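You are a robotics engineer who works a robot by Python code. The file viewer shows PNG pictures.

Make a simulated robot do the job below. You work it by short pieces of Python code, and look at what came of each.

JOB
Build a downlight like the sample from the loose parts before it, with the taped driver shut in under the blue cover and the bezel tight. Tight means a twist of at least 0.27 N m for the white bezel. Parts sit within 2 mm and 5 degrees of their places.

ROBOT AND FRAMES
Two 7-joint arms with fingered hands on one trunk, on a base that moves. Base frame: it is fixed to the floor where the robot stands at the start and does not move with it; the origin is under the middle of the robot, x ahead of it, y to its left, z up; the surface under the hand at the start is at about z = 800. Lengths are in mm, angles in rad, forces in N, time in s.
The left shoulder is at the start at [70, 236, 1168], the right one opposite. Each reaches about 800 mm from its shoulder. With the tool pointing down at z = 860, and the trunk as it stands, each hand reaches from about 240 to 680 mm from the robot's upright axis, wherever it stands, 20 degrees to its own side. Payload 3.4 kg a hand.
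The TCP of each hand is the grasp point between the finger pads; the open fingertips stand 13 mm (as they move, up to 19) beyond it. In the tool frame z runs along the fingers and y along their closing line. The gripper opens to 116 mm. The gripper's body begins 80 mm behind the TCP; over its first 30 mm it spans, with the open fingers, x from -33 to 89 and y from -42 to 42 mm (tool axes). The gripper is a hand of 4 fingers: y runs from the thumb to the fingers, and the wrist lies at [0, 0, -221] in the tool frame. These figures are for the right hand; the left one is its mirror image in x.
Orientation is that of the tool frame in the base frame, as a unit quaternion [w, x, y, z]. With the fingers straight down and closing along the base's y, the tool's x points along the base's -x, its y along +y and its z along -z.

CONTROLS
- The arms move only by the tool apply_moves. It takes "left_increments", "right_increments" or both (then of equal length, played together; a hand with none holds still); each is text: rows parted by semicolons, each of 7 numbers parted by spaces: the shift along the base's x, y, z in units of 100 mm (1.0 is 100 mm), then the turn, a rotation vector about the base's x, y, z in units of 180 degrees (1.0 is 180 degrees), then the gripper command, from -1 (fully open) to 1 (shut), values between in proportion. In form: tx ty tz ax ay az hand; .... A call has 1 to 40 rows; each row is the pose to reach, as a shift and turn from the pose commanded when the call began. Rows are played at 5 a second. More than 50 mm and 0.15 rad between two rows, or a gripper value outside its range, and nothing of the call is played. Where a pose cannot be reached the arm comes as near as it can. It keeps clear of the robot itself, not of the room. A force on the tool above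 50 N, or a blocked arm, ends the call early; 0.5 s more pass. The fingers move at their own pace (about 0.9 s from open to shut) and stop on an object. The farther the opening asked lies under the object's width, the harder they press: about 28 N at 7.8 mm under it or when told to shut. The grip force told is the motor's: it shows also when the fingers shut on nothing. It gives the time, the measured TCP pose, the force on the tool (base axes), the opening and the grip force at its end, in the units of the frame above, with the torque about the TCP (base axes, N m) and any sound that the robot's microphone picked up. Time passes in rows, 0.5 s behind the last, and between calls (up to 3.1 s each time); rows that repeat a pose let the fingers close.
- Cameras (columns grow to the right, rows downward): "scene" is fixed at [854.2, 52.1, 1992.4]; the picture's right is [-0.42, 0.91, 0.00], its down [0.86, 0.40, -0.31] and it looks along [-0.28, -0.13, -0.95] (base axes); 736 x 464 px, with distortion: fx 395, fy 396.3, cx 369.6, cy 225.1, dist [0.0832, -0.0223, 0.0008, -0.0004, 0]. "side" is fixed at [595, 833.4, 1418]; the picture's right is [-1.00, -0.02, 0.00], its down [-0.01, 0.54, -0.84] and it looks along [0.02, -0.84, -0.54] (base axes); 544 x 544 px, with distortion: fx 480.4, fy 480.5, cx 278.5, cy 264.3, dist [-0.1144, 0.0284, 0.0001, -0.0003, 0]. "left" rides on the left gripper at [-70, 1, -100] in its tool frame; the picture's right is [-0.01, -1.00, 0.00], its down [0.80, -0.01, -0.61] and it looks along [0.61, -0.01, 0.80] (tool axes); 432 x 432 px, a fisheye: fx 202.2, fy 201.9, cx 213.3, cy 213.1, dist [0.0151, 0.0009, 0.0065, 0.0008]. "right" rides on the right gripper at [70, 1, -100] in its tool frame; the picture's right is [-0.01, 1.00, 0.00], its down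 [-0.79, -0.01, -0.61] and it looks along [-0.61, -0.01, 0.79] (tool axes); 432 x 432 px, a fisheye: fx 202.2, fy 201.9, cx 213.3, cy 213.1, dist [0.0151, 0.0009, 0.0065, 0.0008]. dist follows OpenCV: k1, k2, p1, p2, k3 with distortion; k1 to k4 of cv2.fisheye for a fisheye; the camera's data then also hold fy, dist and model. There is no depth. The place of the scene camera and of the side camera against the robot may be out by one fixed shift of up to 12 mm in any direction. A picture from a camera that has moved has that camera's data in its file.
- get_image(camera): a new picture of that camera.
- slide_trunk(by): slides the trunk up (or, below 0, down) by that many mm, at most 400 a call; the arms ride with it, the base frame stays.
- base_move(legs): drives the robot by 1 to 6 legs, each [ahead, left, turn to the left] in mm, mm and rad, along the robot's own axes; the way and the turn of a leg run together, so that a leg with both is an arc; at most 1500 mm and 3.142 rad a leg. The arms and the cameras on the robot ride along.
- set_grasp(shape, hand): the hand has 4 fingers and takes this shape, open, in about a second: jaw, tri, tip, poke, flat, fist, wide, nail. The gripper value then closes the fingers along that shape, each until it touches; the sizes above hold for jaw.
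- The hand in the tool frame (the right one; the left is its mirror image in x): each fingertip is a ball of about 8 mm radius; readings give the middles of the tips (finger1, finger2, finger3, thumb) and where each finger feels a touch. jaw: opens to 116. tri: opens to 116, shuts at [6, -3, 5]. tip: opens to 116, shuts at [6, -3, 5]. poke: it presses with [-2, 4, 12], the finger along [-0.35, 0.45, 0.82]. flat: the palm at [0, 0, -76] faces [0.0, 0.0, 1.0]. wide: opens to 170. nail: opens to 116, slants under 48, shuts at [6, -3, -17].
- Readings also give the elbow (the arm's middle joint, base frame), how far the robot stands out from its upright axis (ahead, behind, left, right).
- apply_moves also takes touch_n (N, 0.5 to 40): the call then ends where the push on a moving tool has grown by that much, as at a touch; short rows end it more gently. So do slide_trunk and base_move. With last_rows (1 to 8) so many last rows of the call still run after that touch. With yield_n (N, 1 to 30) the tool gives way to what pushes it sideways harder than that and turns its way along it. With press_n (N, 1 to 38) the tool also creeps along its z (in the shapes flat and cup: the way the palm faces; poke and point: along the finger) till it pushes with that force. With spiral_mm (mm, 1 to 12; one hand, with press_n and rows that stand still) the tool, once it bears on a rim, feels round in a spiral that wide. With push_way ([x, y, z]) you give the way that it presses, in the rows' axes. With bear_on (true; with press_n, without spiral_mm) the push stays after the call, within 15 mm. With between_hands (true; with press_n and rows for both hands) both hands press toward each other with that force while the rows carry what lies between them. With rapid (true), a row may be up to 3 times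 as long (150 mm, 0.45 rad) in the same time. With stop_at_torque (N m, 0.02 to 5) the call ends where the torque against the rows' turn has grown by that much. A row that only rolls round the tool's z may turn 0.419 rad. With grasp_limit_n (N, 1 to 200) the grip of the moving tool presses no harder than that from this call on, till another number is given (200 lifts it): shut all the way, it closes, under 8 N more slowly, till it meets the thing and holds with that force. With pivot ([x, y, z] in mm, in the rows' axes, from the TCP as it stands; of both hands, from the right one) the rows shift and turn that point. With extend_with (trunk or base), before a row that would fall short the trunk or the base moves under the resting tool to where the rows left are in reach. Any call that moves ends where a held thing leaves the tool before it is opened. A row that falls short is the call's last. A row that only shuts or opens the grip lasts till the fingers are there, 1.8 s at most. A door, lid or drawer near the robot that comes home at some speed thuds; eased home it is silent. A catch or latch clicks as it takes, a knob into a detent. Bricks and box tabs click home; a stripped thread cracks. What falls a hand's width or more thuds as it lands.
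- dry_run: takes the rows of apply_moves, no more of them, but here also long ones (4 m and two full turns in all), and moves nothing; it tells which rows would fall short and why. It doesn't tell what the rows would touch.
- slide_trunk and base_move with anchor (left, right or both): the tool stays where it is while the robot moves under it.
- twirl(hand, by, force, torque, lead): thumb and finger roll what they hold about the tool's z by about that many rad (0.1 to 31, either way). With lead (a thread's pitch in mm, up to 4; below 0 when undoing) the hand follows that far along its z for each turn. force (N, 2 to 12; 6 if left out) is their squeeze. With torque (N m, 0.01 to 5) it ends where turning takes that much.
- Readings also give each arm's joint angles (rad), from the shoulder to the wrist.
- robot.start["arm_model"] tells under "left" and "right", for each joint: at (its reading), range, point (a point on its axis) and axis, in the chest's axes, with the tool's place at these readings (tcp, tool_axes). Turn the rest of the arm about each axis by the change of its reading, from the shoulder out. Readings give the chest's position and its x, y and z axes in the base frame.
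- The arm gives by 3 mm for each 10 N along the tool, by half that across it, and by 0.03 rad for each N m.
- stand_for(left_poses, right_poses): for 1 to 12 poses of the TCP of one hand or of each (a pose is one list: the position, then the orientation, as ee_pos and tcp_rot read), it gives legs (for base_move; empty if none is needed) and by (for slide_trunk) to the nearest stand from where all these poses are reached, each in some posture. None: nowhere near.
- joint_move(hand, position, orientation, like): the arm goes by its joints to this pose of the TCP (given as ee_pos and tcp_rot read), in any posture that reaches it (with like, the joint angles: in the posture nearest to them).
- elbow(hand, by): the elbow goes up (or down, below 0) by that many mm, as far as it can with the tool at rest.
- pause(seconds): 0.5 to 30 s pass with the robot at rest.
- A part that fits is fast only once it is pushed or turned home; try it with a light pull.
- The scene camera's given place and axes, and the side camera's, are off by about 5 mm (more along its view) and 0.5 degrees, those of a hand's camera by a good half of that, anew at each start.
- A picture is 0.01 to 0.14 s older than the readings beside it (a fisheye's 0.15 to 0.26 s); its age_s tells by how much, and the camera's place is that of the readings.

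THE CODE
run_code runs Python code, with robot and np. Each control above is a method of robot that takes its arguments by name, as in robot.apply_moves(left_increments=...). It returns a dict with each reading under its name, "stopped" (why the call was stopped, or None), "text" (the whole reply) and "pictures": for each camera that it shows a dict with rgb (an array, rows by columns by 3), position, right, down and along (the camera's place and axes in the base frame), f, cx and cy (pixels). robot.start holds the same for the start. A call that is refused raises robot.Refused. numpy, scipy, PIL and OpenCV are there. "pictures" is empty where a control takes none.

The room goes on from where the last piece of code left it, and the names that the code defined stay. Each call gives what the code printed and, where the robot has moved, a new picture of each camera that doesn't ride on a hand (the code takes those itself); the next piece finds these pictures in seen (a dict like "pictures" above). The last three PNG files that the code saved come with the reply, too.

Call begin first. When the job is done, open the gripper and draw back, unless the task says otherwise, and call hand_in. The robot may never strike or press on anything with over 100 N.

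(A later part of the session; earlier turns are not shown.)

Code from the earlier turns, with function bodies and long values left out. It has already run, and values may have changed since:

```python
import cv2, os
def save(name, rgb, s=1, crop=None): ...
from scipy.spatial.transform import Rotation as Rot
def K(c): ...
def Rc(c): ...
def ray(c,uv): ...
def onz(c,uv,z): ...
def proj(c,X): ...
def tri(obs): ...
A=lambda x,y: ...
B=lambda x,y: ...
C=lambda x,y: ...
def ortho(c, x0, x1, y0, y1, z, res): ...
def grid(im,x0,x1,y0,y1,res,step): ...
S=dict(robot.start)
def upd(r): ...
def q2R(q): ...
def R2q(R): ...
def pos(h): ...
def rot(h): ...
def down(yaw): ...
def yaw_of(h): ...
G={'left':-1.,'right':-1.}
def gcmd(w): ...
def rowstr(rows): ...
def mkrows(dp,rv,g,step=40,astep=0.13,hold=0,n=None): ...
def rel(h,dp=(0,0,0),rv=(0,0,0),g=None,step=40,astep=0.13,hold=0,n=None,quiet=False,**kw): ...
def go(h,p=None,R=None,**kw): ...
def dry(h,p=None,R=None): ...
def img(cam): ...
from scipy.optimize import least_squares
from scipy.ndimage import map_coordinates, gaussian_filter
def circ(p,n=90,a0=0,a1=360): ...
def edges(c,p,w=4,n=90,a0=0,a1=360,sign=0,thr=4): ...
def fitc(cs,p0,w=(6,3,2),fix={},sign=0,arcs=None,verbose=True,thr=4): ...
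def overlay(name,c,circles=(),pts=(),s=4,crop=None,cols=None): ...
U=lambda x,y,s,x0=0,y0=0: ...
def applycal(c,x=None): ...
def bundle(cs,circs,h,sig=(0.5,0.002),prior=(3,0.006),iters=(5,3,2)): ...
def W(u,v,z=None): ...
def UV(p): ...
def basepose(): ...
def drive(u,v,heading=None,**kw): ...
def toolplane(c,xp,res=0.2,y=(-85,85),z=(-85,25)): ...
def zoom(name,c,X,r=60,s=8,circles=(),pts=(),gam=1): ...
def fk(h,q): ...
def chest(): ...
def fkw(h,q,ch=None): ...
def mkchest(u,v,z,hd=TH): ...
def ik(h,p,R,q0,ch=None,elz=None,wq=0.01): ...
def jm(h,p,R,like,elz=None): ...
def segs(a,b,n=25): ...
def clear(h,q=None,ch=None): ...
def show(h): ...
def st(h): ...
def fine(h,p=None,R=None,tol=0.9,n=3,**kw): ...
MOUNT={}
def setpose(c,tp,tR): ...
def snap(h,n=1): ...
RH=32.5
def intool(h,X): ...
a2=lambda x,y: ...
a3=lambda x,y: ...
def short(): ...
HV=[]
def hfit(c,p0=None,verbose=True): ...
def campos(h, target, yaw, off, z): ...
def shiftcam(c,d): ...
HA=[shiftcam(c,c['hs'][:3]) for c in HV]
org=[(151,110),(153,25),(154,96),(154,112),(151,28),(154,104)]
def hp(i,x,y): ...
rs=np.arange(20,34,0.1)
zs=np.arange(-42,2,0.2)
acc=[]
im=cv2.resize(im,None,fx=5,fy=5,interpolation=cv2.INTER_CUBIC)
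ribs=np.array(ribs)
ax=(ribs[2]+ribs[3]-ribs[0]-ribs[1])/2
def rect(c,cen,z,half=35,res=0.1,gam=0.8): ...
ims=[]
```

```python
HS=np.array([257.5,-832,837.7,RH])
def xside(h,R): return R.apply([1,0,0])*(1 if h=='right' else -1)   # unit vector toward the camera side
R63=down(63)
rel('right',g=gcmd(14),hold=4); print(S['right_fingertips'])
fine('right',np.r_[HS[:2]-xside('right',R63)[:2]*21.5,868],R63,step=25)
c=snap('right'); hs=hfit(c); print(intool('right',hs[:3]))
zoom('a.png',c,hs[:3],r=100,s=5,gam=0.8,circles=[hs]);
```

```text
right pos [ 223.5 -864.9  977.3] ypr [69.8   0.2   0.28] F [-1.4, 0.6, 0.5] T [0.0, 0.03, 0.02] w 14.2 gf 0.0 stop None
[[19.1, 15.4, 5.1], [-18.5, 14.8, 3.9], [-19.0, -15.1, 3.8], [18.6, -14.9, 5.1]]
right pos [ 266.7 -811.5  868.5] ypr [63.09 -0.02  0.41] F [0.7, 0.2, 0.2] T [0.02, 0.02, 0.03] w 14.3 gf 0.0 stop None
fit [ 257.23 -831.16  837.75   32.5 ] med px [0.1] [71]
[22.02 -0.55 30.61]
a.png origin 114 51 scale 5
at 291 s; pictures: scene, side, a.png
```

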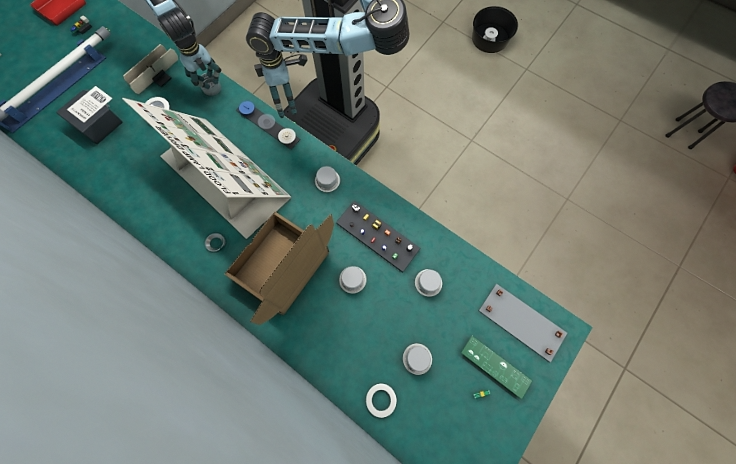

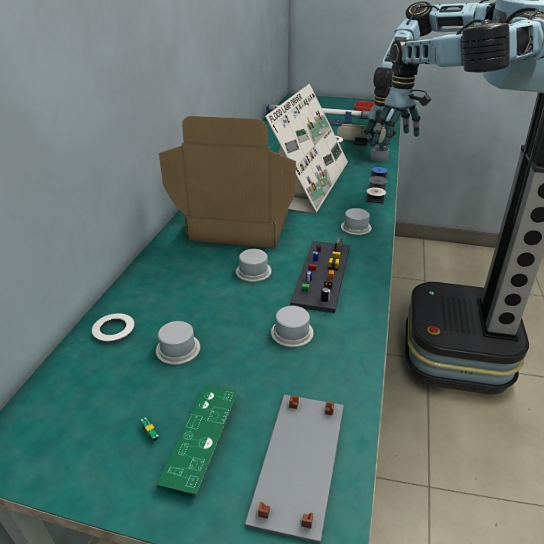

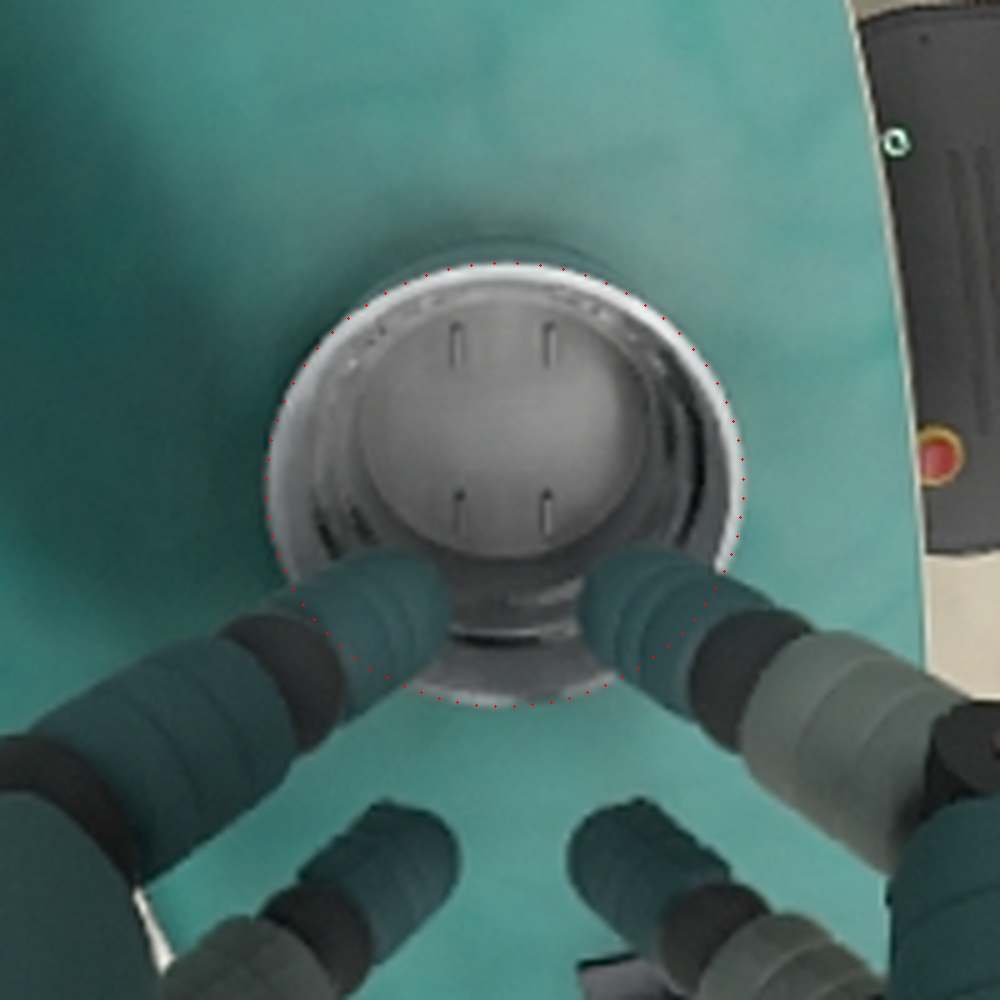

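```python
def hservo(h,target,tol=0.4,n=4,zmove=True,**kw):
    global HS
    for i in range(n+1):
        c=snap(h); hs=hfit(c,verbose=False); t=intool(h,hs[:3]); e=t-np.array(target,float)
        d=rot(h).apply(e)
        if not zmove: d[2]=0
        print('  housing in tool',t)
        if (np.linalg.norm(d[:2])<tol and abs(d[2])<2*tol) or i==n: break
        r=rel(h,d,step=4,hold=1,quiet=True,**kw)
        if r['stopped']: show(h); break
    return c,hs
c,hs=hservo('right',[22,0.4,16])
rel('right',[0,0,-28],step=1,touch_n=2); print(S.get('right_touch'),S['right_fingertips'])
c=snap('right'); hs=hfit(c); print(intool('right',hs[:3]))
zoom('a.png',c,hs[:3],r=100,s=5,gam=0.8,circles=[hs]);
```

```text
housing in tool [22.02 -0.55 30.6 ]
  housing in tool [23.3   1.53 17.18]
  housing in tool [21.79  0.76 15.88]
  housing in tool [21.18  0.51 15.09]
  housing in tool [21.66  0.14 15.65]
right pos [ 269.1 -810.   837.4] ypr [63.09 -0.02  0.41] F [-1.0, 0.3, 0.3] T [-0.03, 0.0, 0.03] w 14.1 gf 0.1 stop stopped in row 20 (right hand): the force on the tool changed by as much as was asked; the commanded pose now lies on the row's line, as far along as the tool got
[[16.0, 28.1, -2.9], None, None, [17.4, -29.3, -3.0]] [[18.9, 14.5, 4.1], [-18.5, 14.8, 3.9], [-19.0, -15.1, 3.8], [18.6, -14.9, 5.1]]
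fit [ 258.18 -831.01  838.47   32.5 ] med px [0.1] [57]
[23.67  0.23 -1.22]
a.png origin 116 68 scale 5
at 299 s; pictures: scene, side, a.png
```

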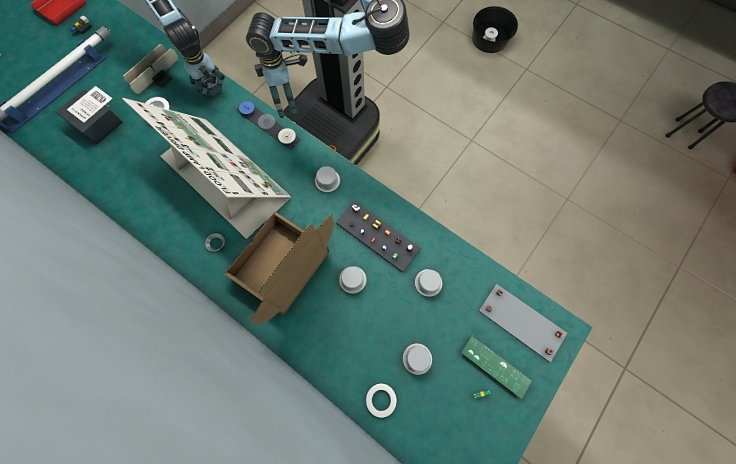

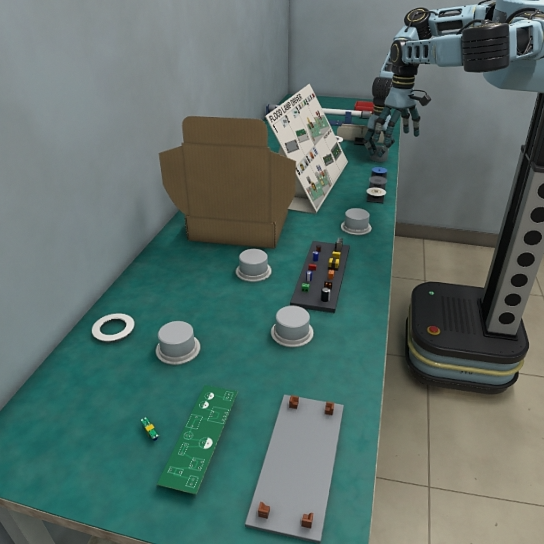

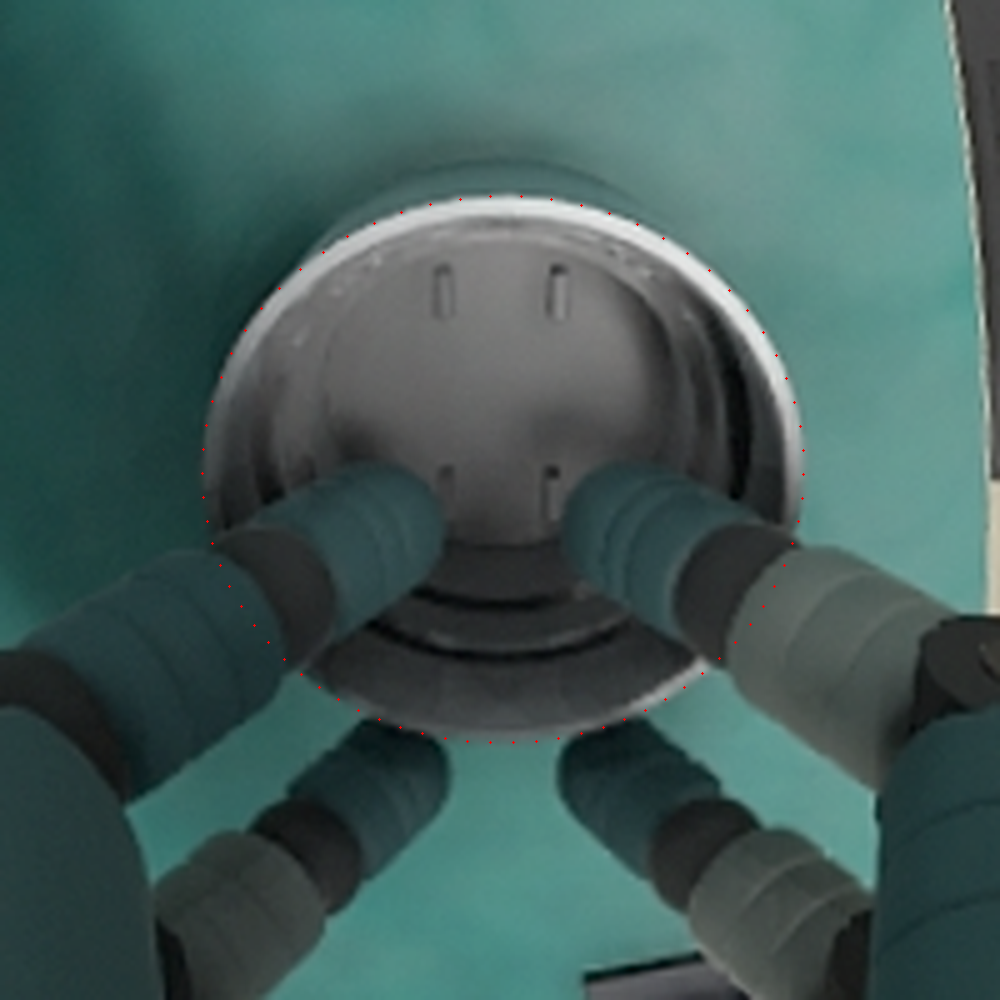

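```python
rel('right',[0,0,25],step=5,hold=1)
rel('right',g=-1,hold=2,quiet=True)
VV=[]
for z in(855,880,920,970,1020,970,920,880,855):
    go('right',campos('right',HS,63,30,z),R63,step=30,hold=3,quiet=True); c=snap('right'); VV.append(c)
    p=hfit(c,verbose=False); print(pos('right'),p)
p=fitc(VV,HS,w=(3,1.5),sign=-1)
Z=np.array([[c['position'][2],hfit(c,verbose=False)[2]] for c in VV]); k=np.polyfit(Z[:,0],Z[:,0]-Z[:,1],1); print('scale',k, 'R',RH/k[0],'rim z',-k[1]/k[0])
```

```text
right pos [ 267.9 -810.5  863. ] ypr [63.09 -0.08  0.32] F [0.5, 0.2, 0.4] T [0.01, 0.04, 0.0] w 14.2 gf 0.2 stop None
[ 269.7 -804.7  852.4] [ 256.43 -831.6   836.44   32.5 ]
[ 274.8 -805.3  880.9] [ 257.77 -832.01  838.32   32.5 ]
[ 270.3 -806.3  920.4] [ 258.17 -832.39  837.48   32.5 ]
[ 272.8 -808.4  970.7] [ 258.42 -833.79  838.72   32.5 ]
[ 270.9 -802.3 1017.6] [ 259.12 -832.04  837.02   32.5 ]
[ 268.5 -805.2  971.8] [ 257.96 -831.72  837.92   32.5 ]
[ 272.5 -807.4  920.6] [ 258.42 -831.72  837.29   32.5 ]
[ 269.8 -803.6  880.4] [ 258.23 -830.85  838.63   32.5 ]
[ 271.7 -806.1  854.5] [ 258.68 -831.45  838.18   32.5 ]
fit [ 258.02 -832.47  840.8    31.88] med px [0.76, 0.43, 0.42, 0.79, 0.37, 0.25, 0.1, 0.77, 0.33] [22, 90, 90, 71, 90, 90, 90, 68, 88]
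scale [   1.   -838.16] R 32.48772262380613 rim z 837.8450009009223
at 311 s; pictures: scene, side
```

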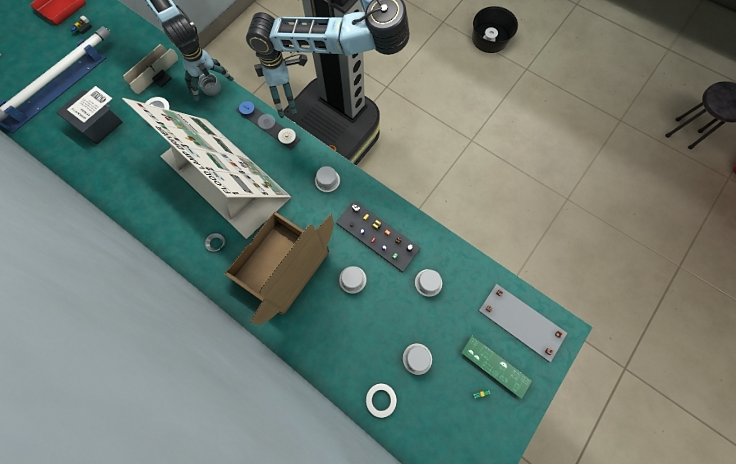

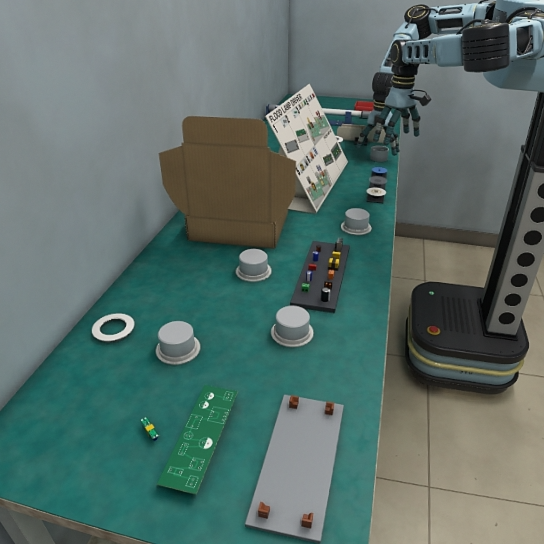

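```python
MOUNT['right']=(MOUNT['right'][0]+[0,0,-1.7],MOUNT['right'][1]); HS=np.array([258,-831.8,839.5,RH])
b=UV(basepose())
go('right',W(b[0]+350,b[1]-190,1030),down(40),step=30); st('right')
r=drive(10,270)
r=drive(230,280)
st('right');st('left')
DR=np.array([800.3,367.4,812]); 
Rd=down(129.3)
go('left',np.r_[DR[:2]-xside('left',Rd)[:2]*21,900],Rd,step=30,hold=2); st('left')
c=snap('left'); zoom('a.png',c,DR,r=70,s=7,gam=0.8,pts=[DR]);
```

```text
right pos [ 177.7 -880.  1032.4] ypr [40.24  0.33  0.24] F [-0.2, -0.6, 0.1] T [-0.01, 0.01, 0.0] w 115.8 gf 0.2 stop None
   elbow [  234.07 -1090.87] 1332.8 {'lid': 797, 'sheet': 300} [1.946, 1.04, -2.077, 2.325, -1.55, 1.311, 1.892] chest z 1286.2
base [ 53.4 243.7  -0.2] [  1.13 249.48] None stands out [439.0, 263.0, 535.0, 529.0]
base [286.3 226.5  -0.2] [232.46 281.48] None stands out [440.0, 263.0, 536.0, 528.0]
   elbow [ 459.95 -177.12] 1328.4 {'lid': 157, 'sheet': 380} [1.946, 1.04, -2.077, 2.325, -1.553, 1.309, 1.892] chest z 1285.1
   elbow [435.57 752.83] 1277.8 {'lid': 554, 'sheet': 785} [1.576, 1.122, -1.796, 2.232, -1.707, 1.398, 2.018] chest z 1285.1
left pos [813.1 351.2 899.7] ypr [129.59  -0.05   0.1 ] F [-0.5, -0.2, 0.4] T [0.01, 0.02, 0.02] w 116.0 gf 0.1 stop None
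   elbow [503.92 694.46] 1237.9 {'lid': 563, 'sheet': 799} [1.374, 0.794, -1.805, 1.559, -1.716, 1.197, 1.696] chest z 1284.7
a.png origin 144 61 scale 7
at 323 s; pictures: scene, side, a.png
```

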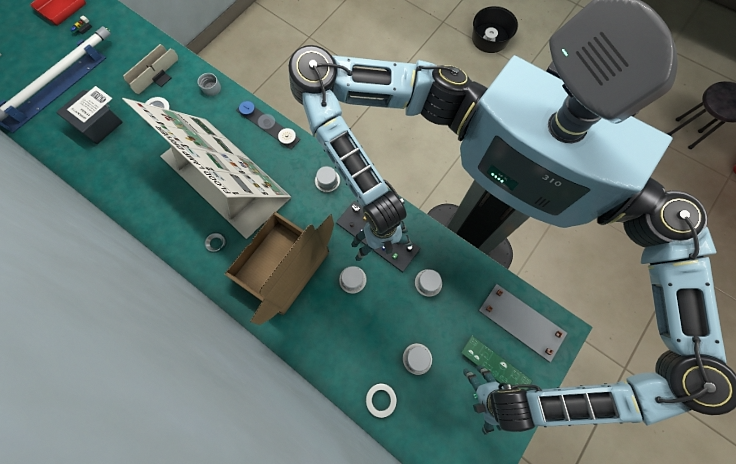

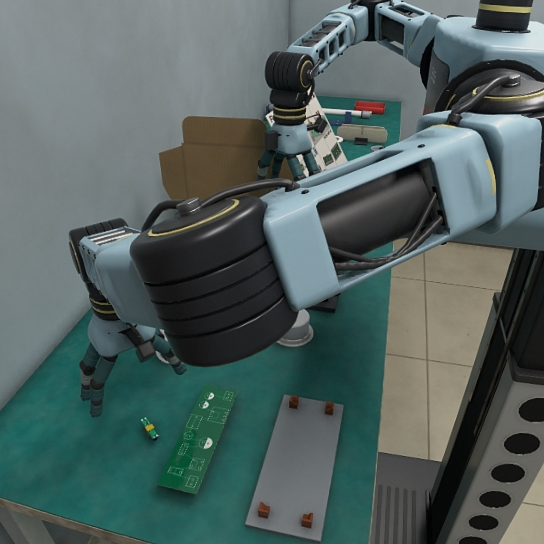

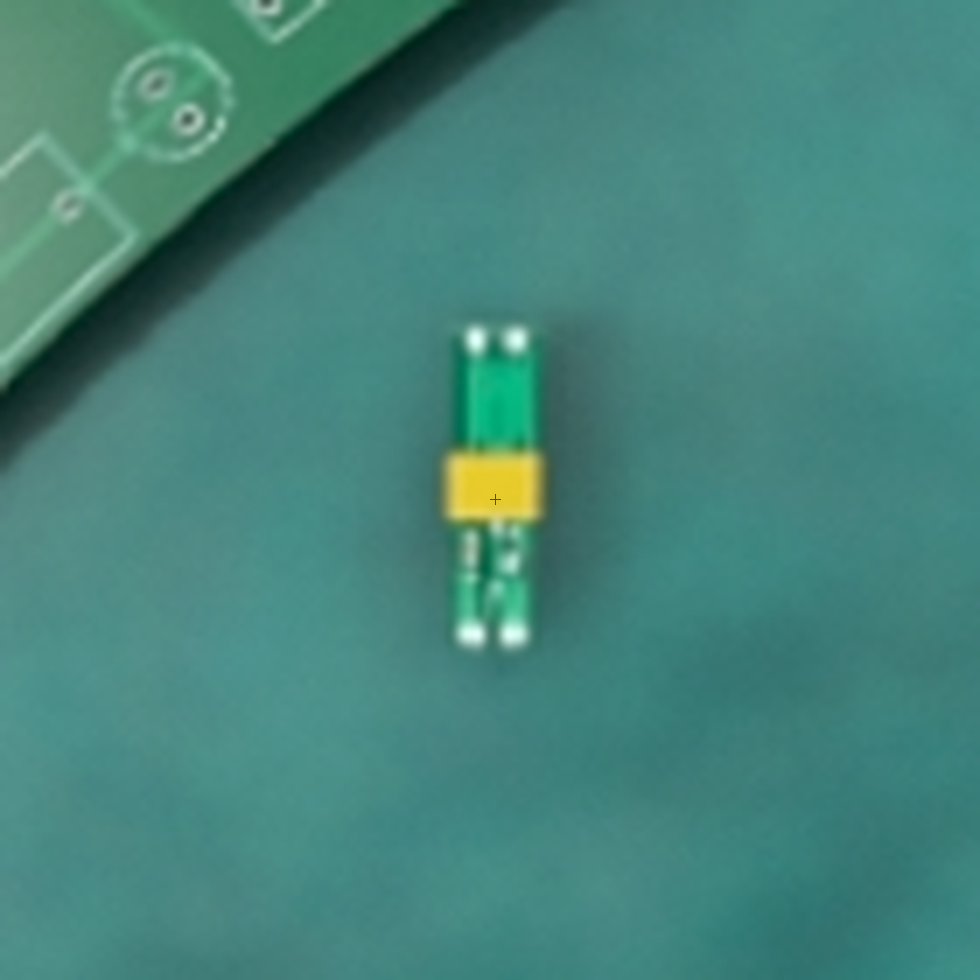

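```python
def blob(c,X,r=2.5,mode='white'):
    u=proj(c,X)[0]; a=c['rgb'].astype(float)
    m=a[...,0] if mode=='white' else a[...,0]-a[...,2]
    for it in range(4):
        ys,xs=np.mgrid[int(u[1])-8:int(u[1])+9,int(u[0])-8:int(u[0])+9]; v=m[ys,xs]; d=np.hypot(xs-u[0],ys-u[1])
        k=d<(r*1.6 if it==0 else r); w=np.clip(v-(0.55*v[k].max()+0.45*v[k].min()),0,None)*k
        u=np.array([(w*xs).sum(),(w*ys).sum()])/w.sum()
    return u
PADS=np.array([[20.7,2.54,0],[20.7,-2.54,0],[-20.7,3.04,0],[-20.7,-3.04,0]])
def drvfit(c,cen,yaw,fixz=True,r=3,use=(0,1,2,3)):
    x=np.r_[cen,yaw]
    def model(x): return Rot.from_euler('z',x[3],degrees=True).apply(PADS[list(use)])+x[:3]
    uv=np.array([blob(c,X,r) for X in model(x)])
    fr=[0,1,3] if fixz else [0,1,2,3]
    def res(y):
        z=x.copy(); z[fr]=y; return (proj(c,model(z))-uv).ravel()
    r_=least_squares(res,x[fr]); x[fr]=r_.x; print('driver',x,'res',r_.fun.round(2)); return x
X=onz(c,U(495,486,7,144,61),812.2); print(X)
dv=drvfit(c,np.r_[X[:2]-0.7*np.array([np.cos(2.26),np.sin(2.26)]),811.3],129.3,r=2.2)
Rd=down(dv[3])
go('left',np.r_[dv[:2]-xside('left',Rd)[:2]*21,840],Rd,step=15,hold=2,g=gcmd(32))
c=snap('left'); dv=drvfit(c,dv[:3],dv[3]); print(intool('left',dv[:3]))
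zoom('a.png',c,dv[:3],r=70,s=7,gam=0.8,pts=[dv[:3]]);
```

```text
[799.11 368.88 812.2 ]
driver [799.57 368.2  811.3  129.26] res [ 0.09 -0.13 -0.09 -0.02 -0.31  0.09  0.31  0.08]
left pos [812.8 352.  840.9] ypr [128.92  -0.06  -0.41] F [-0.2, 0.1, -0.3] T [-0.02, 0.0, -0.02] w 27.9 gf 0.1 stop None
driver [800.44 367.89 811.3  129.16] res [-0.25  0.25  0.25  0.21 -0.31 -0.3   0.31 -0.27]
[-20.31  -0.48  29.47]
a.png origin 145 83 scale 7
at 325 s; pictures: scene, side, a.png
```

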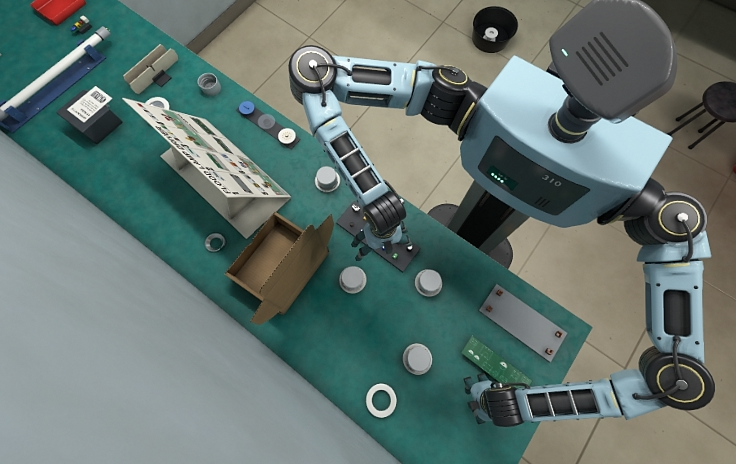

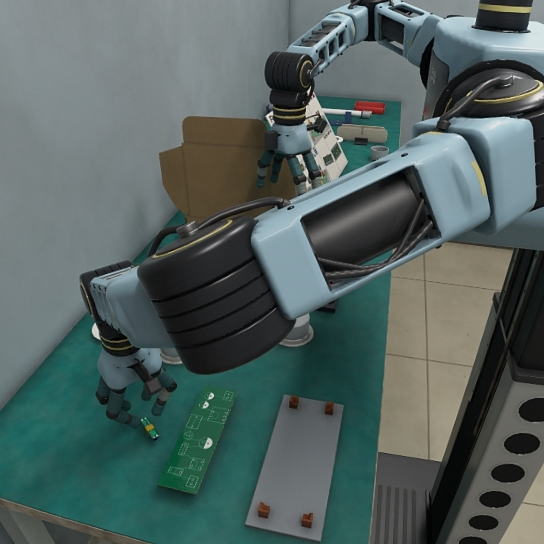

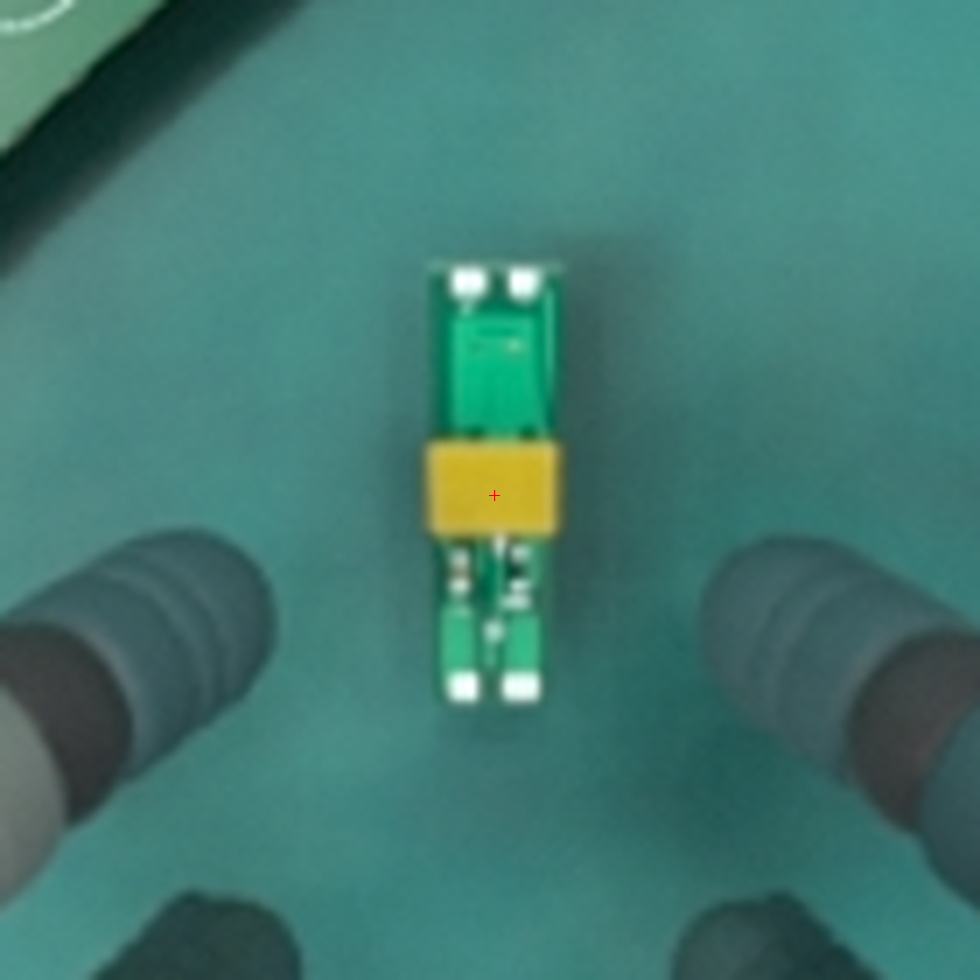

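```python
rel('left',[0,0,-18],step=6)
rel('left',[0,0,-14],step=0.7,touch_n=2); print(S.get('left_touch'),S['left_fingertips'])
c=snap('left',2); dv=drvfit(c,dv[:3],dv[3],r=3.5); print(intool('left',dv[:3]))
dv2=drvfit(c,dv[:3],dv[3],r=3.5,fixz=False); print(intool('left',dv2[:3]))
zoom('a.png',c,dv[:3],r=70,s=7,gam=0.8,pts=[dv[:3],pos('left')+rot('left').apply([-19,0,5])]);
```

```text
left pos [813.7 351.5 822.5] ypr [128.92  -0.06  -0.41] F [-0.1, -0.4, 0.1] T [-0.02, 0.0, -0.01] w 30.8 gf 0.1 stop None
left pos [813.3 352.5 814.1] ypr [128.92  -0.06  -0.41] F [-0.4, 0.1, 0.1] T [0.0, 0.02, 0.01] w 31.9 gf 0.1 stop stopped in row 15 (left hand): the force on the tool changed by as much as was asked; the commanded pose now lies on the row's line, as far along as the tool got
None [[-19.5, 23.5, 4.4], [18.8, 24.4, 5.1], [19.2, -23.6, 5.1], [-18.8, -23.6, 5.0]]
driver [800.68 367.48 811.3  129.05] res [-0.13  0.27  0.13  0.27 -0.03 -0.36  0.03 -0.38]
[-19.6    0.4    2.68]
driver [800.44 367.78 812.25 129.05] res [-0.18  0.02  0.18  0.02 -0.07 -0.01  0.07 -0.03]
[-19.98   0.4    1.73]
a.png origin 144 101 scale 7
at 330 s; pictures: scene, side, a.png
```

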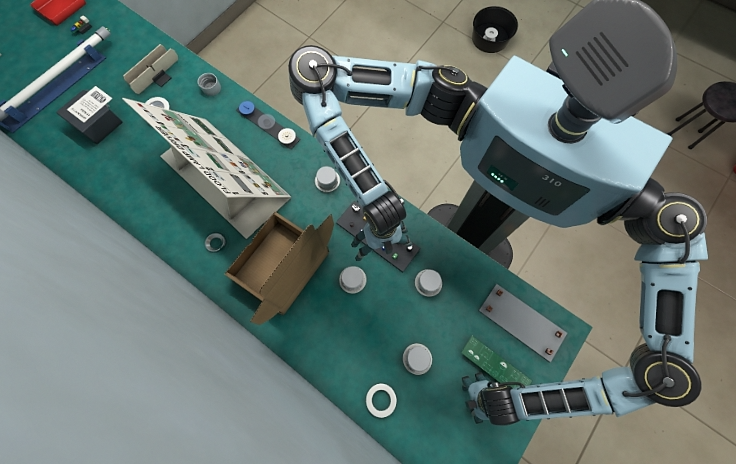

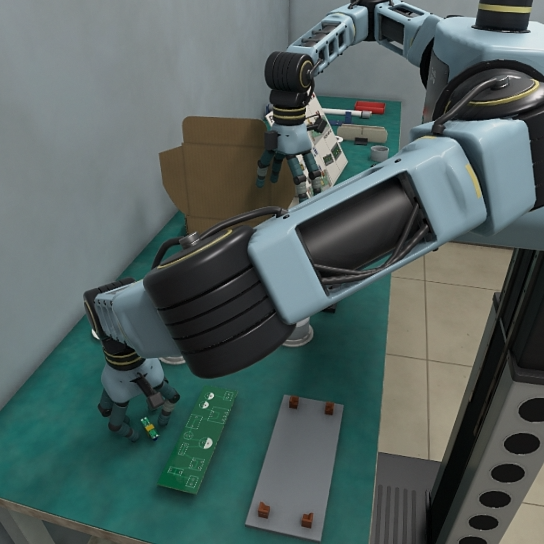

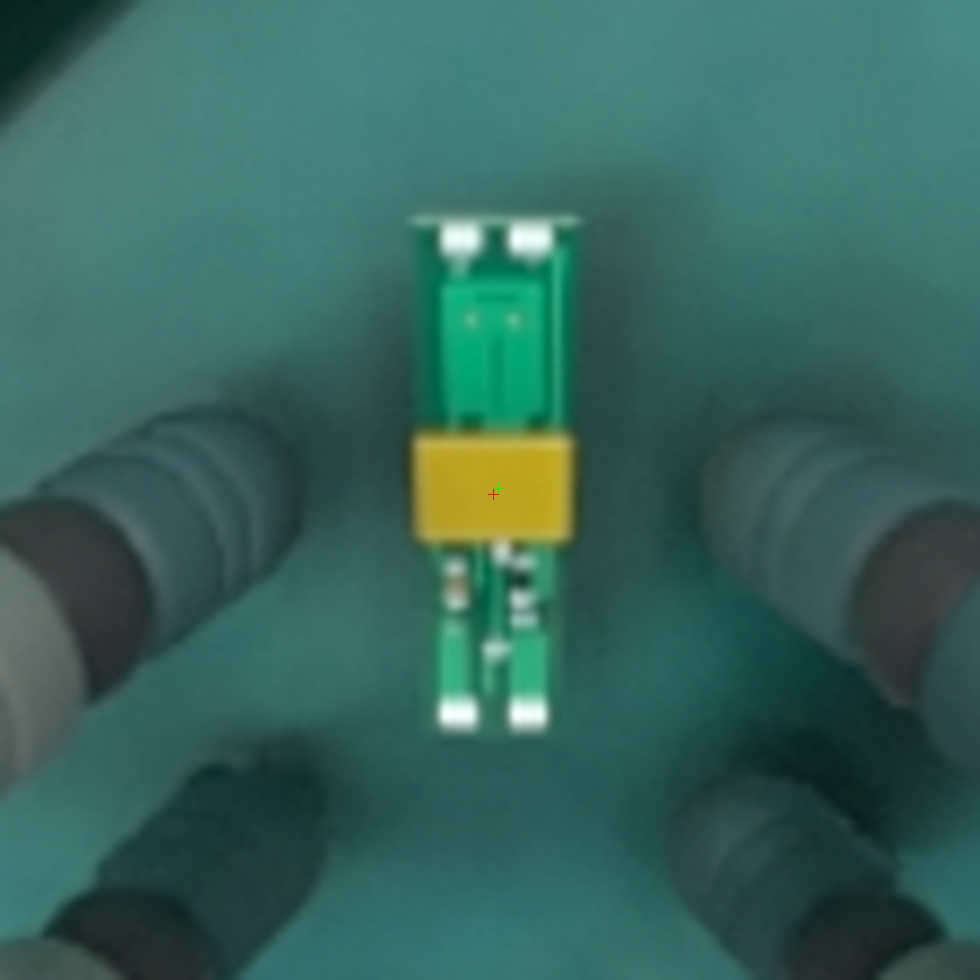

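```python
MOUNT['left']=(MOUNT['left'][0]+[0,0,-1.2],MOUNT['left'][1])
xs=xside('left',rot('left'))
rel('left',-xs*1.2+[0,0,1.0],n=1,hold=1)
rel('left',g=gcmd(18),hold=3)
c=snap('left'); dv=drvfit(c,dv2[:3]+[0,0,1.2],dv[3],r=3.5,fixz=False); print(intool('left',dv[:3]))
rel('left',g=gcmd(6),hold=6,grasp_limit_n=5); print(S.get('left_touch'),S['left_fingertips'])
c=snap('left'); dv=drvfit(c,dv[:3],dv[3],r=3.5,fixz=False); print(intool('left',dv[:3]))
zoom('a.png',c,dv[:3],r=70,s=7,gam=0.8,pts=[dv[:3]]);
```

```text
left pos [815.  351.  814.9] ypr [128.92  -0.06  -0.41] F [-0.8, -0.1, 0.0] T [0.0, 0.01, -0.02] w 31.9 gf 0.1 stop None
left pos [815.  350.7 814.9] ypr [128.92  -0.06  -0.41] F [0.5, 1.2, -0.4] T [0.01, 0.04, 0.02] w 17.9 gf 0.1 stop None
driver [800.84 367.2  813.18 129.1 ] res [-0.24  0.05  0.24  0.04 -0.42 -0.04  0.42 -0.06]
[-21.74   0.64   1.59]
left pos [815.  350.8 814.9] ypr [128.92  -0.06  -0.41] F [-0.6, 0.6, -0.3] T [0.0, -0.03, 0.0] w 8.1 gf 4.6 stop None
[[-19.0, 6.8, 3.3], None, None, [-19.0, -3.8, 2.6]] [[-19.1, 13.3, 3.7], [19.4, 7.6, 2.8], [18.9, -8.1, 2.8], [-18.3, -11.1, 4.7]]
driver [800.18 367.65 815.83 128.9 ] res [-0.33  0.06  0.33  0.04 -0.4  -0.07  0.4  -0.04]
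[-22.41   0.95  -1.07]
a.png origin 143 98 scale 7
at 334 s; pictures: scene, side, a.png
```

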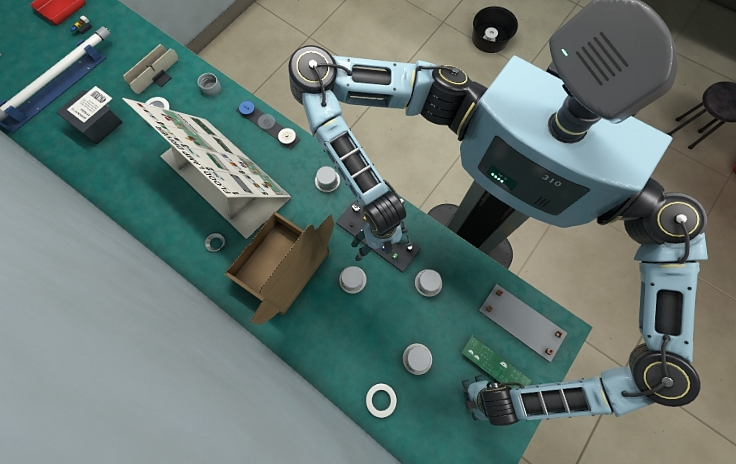

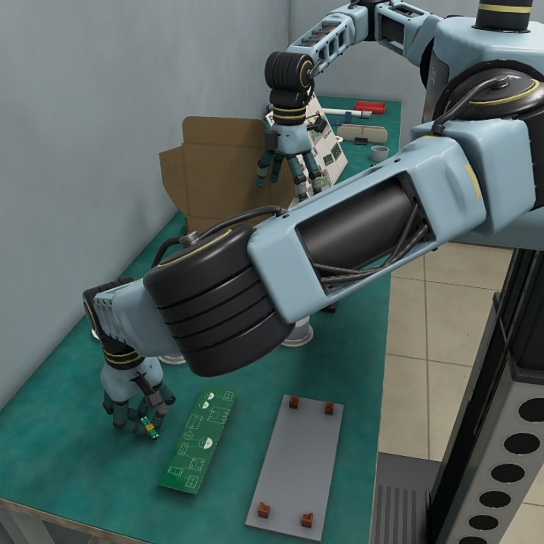

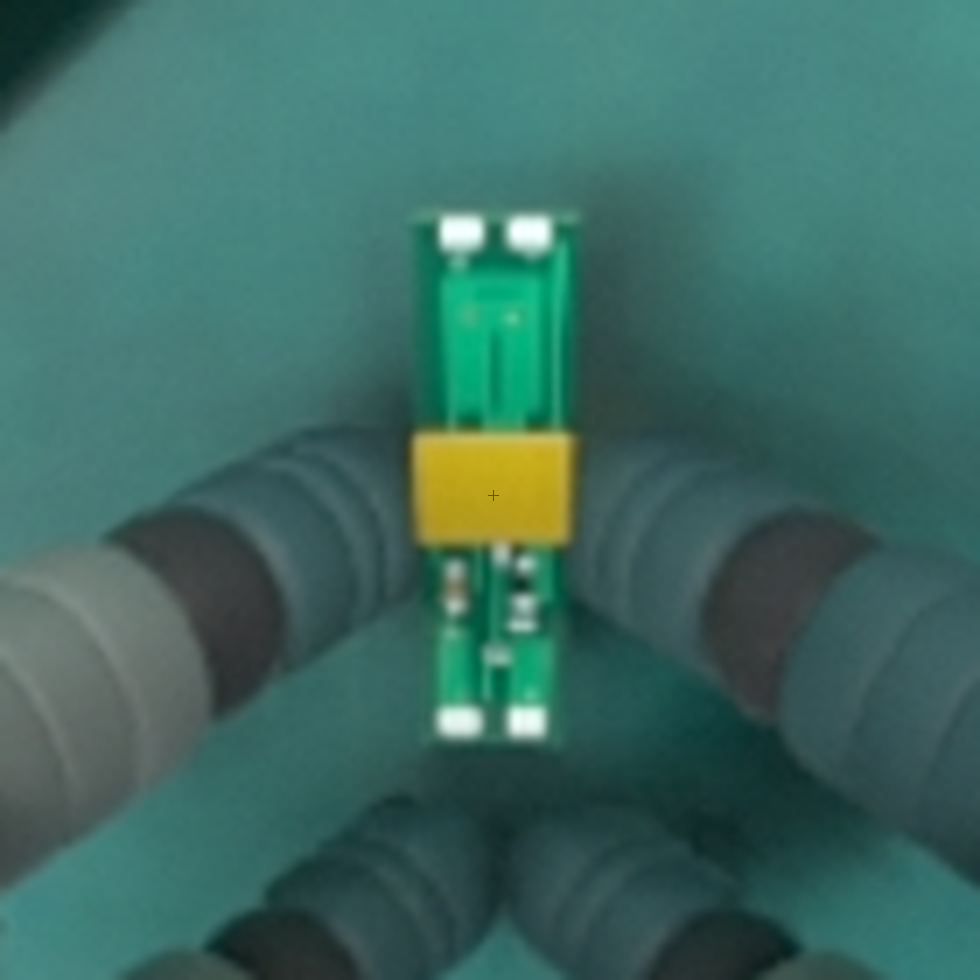

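```python
rel('left',[0,0,40],step=6,hold=2); print(S.get('left_touch'),S['left_fingertips'])
c=snap('left',2); dv=drvfit(c,pos('left')+rot('left').apply([-22.4,0.95,-1.07]),yaw_of('left')[0],r=3.5,fixz=False); print(intool('left',dv[:3]))
zoom('a.png',c,dv[:3],r=70,s=7,gam=0.8,pts=[dv[:3]]);
sv=img('side'); zoom('b.png',sv,dv[:3]+[15,0,7],r=40,s=10);
```

```text
left pos [814.4 349.8 855. ] ypr [128.92  -0.06  -0.41] F [-0.3, -0.6, 0.0] T [0.0, -0.01, 0.04] w 6.8 gf 2.0 stop None
[[-18.7, 6.6, 2.4], None, None, [-19.1, -5.4, 2.6]] [[-18.0, 11.5, 3.9], [18.5, 7.3, 4.0], [18.9, -8.1, 2.8], [-18.8, -11.2, 5.2]]
driver [799.84 367.16 856.73 129.03] res [-0.35  0.04  0.35  0.03 -0.19 -0.07  0.19 -0.02]
[-22.64   0.43  -1.87]
a.png origin 144 98 scale 7
b.png origin 97 367 scale 10
at 336 s; pictures: scene, side, a.png, b.png
```

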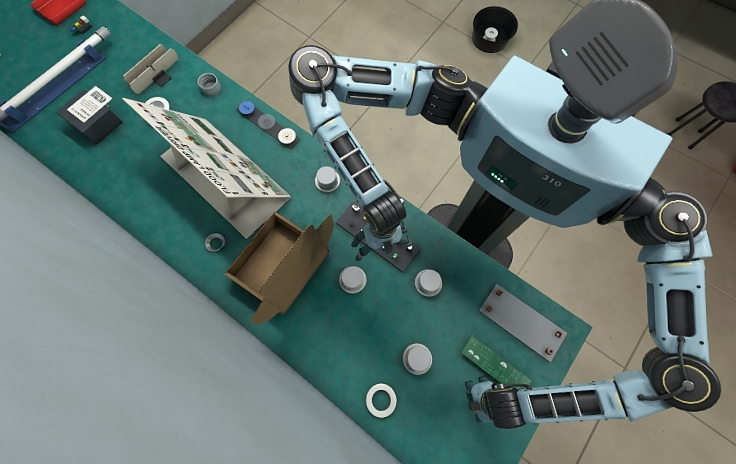

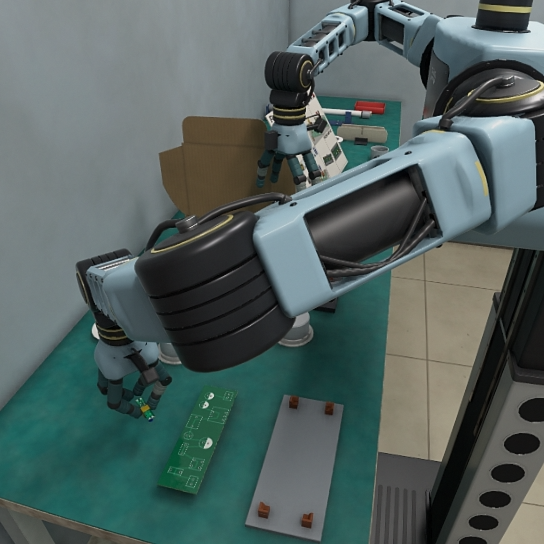

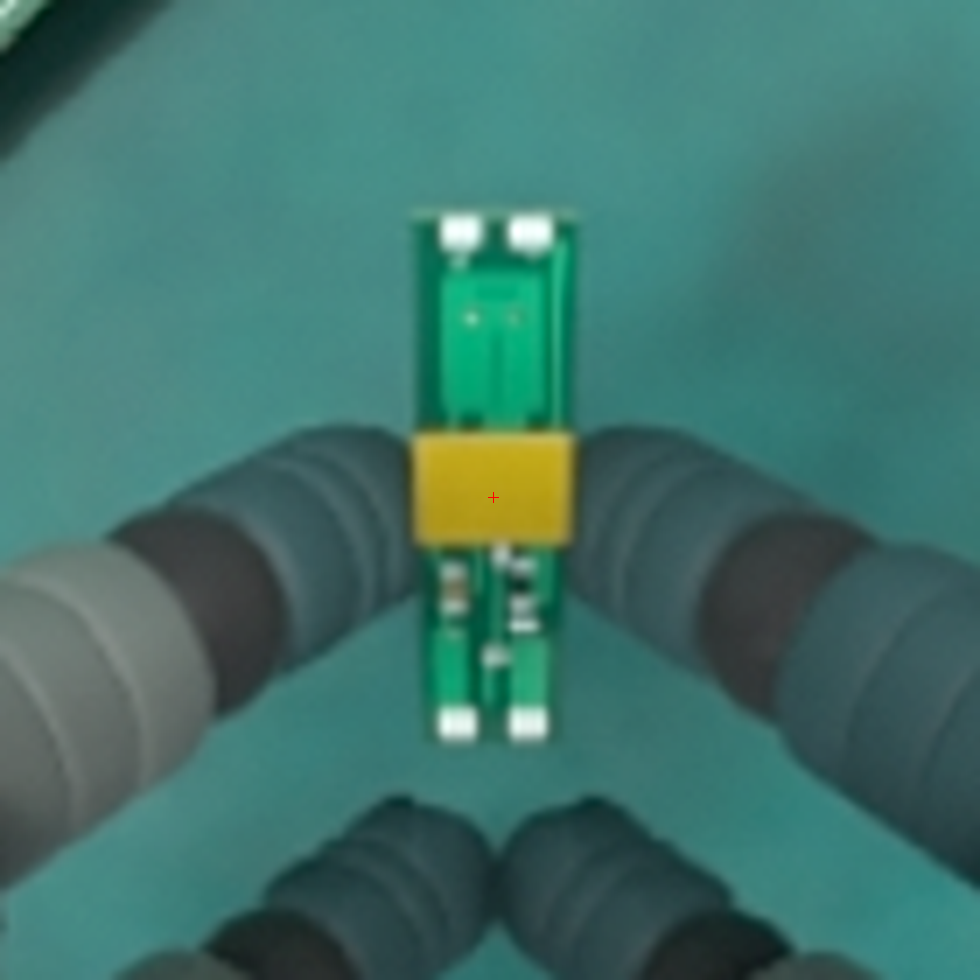

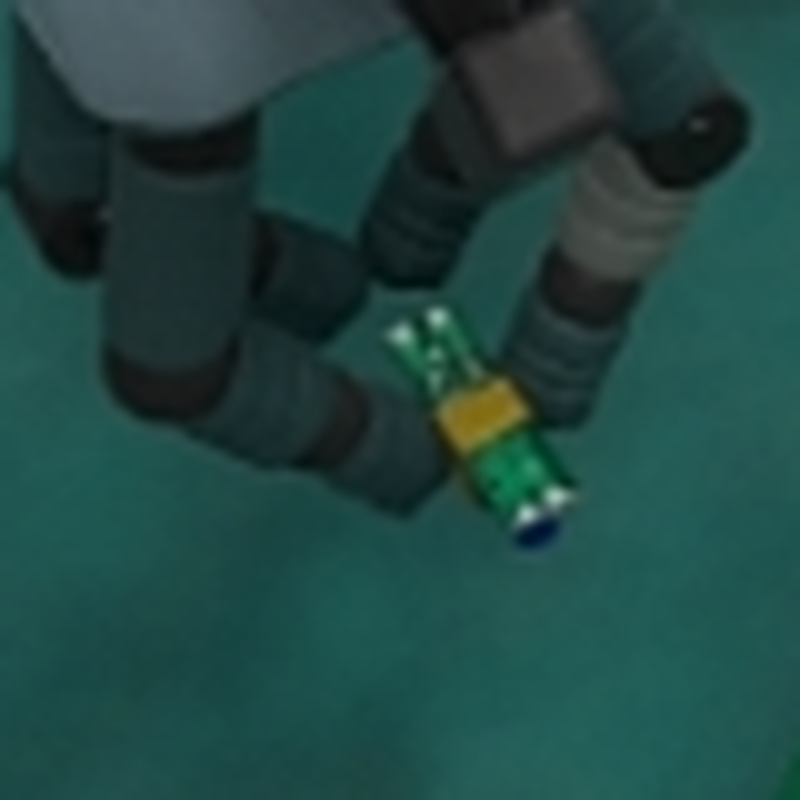

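```python
def padsuv(c,dv): return np.array([blob(c,X,3.5) for X in Rot.from_euler('z',dv[3],degrees=True).apply(PADS)+dv[:3]])
print(padsuv(c,dv).ravel())
for i in range(2):
    upd(robot.pause(seconds=2.5)); c=snap('left'); print(padsuv(c,dv).ravel(),S['left_gripper_width'],S['left_grasp_force'],S['left_fingertips'])
```

```text
[209.31 130.47 219.12 130.52 208.84 200.99 218.89 200.97]
[208.8  130.24 218.52 130.28 208.84 200.66 217.92 200.6 ] 5.7 0.7 [[-19.8, 14.1, 4.1], [18.3, 8.9, 3.9], [18.5, -10.0, 6.0], [-18.8, -11.2, 5.2]]
[207.82 130.09 217.48 130.2  207.64 200.5  217.53 200.52] 5.4 0.5 [[-19.8, 14.1, 4.1], [19.4, 10.9, 5.4], [18.5, -10.0, 6.0], [-18.8, -11.2, 5.2]]
at 341 s; pictures: scene, side
```

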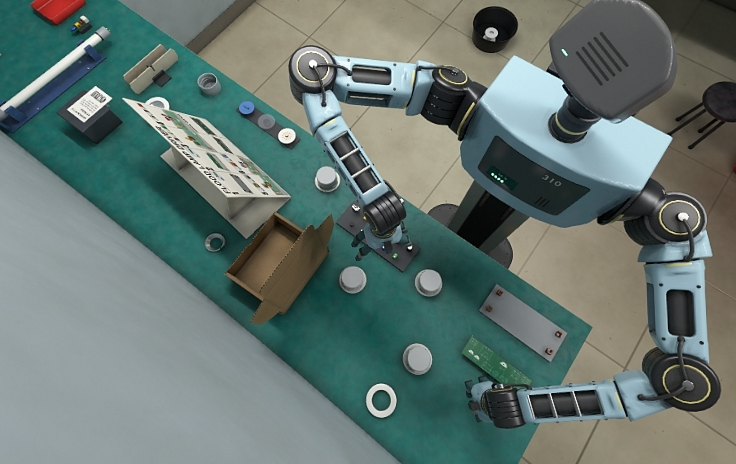

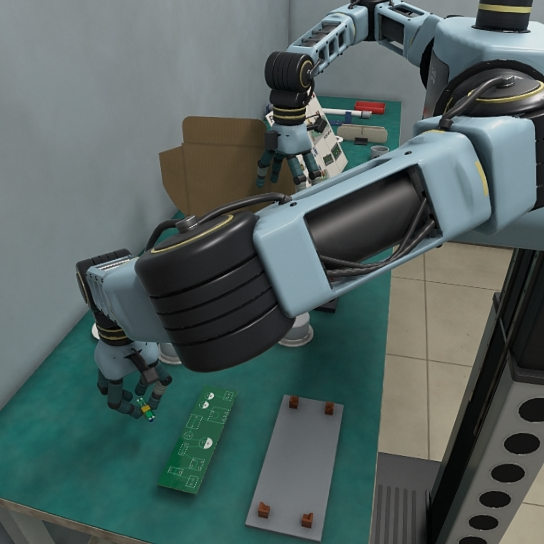

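```python
rel('left',g=1,hold=5,grasp_limit_n=5); c=snap('left'); print(padsuv(c,dv).ravel(),S['left_fingertips'],S.get('left_touch'))
for i in range(2):
    upd(robot.pause(seconds=2.5)); c=snap('left'); print(padsuv(c,dv).ravel(),S['left_gripper_width'],S['left_grasp_force'],S['left_fingertips'])
zoom('a.png',c,dv[:3],r=70,s=7,gam=0.8,pts=[dv[:3]]);
```

```text
left pos [814.3 349.8 854.9] ypr [128.92  -0.06  -0.41] F [0.1, -0.5, -1.0] T [0.01, -0.04, -0.03] w 4.5 gf 5.7 stop None
[208.84 130.34 218.5  130.39 208.82 201.51 218.03 201.34] [[-18.5, 12.1, 3.9], [19.5, 6.7, 3.2], [19.3, -7.5, 3.2], [-18.4, -10.3, 5.2]] [[-19.0, 5.7, 4.0], None, None, [-19.3, -3.8, 3.9]]
[208.87 130.33 218.5  130.36 208.82 201.53 218.05 201.34] 4.5 4.9 [[-18.5, 12.1, 3.9], [19.5, 6.7, 3.2], [19.3, -7.5, 3.2], [-18.4, -10.3, 5.2]]
[208.87 130.32 218.52 130.37 208.82 201.52 218.05 201.35] 4.5 5.0 [[-18.5, 12.1, 3.9], [19.5, 6.7, 3.2], [19.3, -7.5, 3.2], [-18.4, -10.3, 5.2]]
a.png origin 144 98 scale 7
at 348 s; pictures: scene, side, a.png
```

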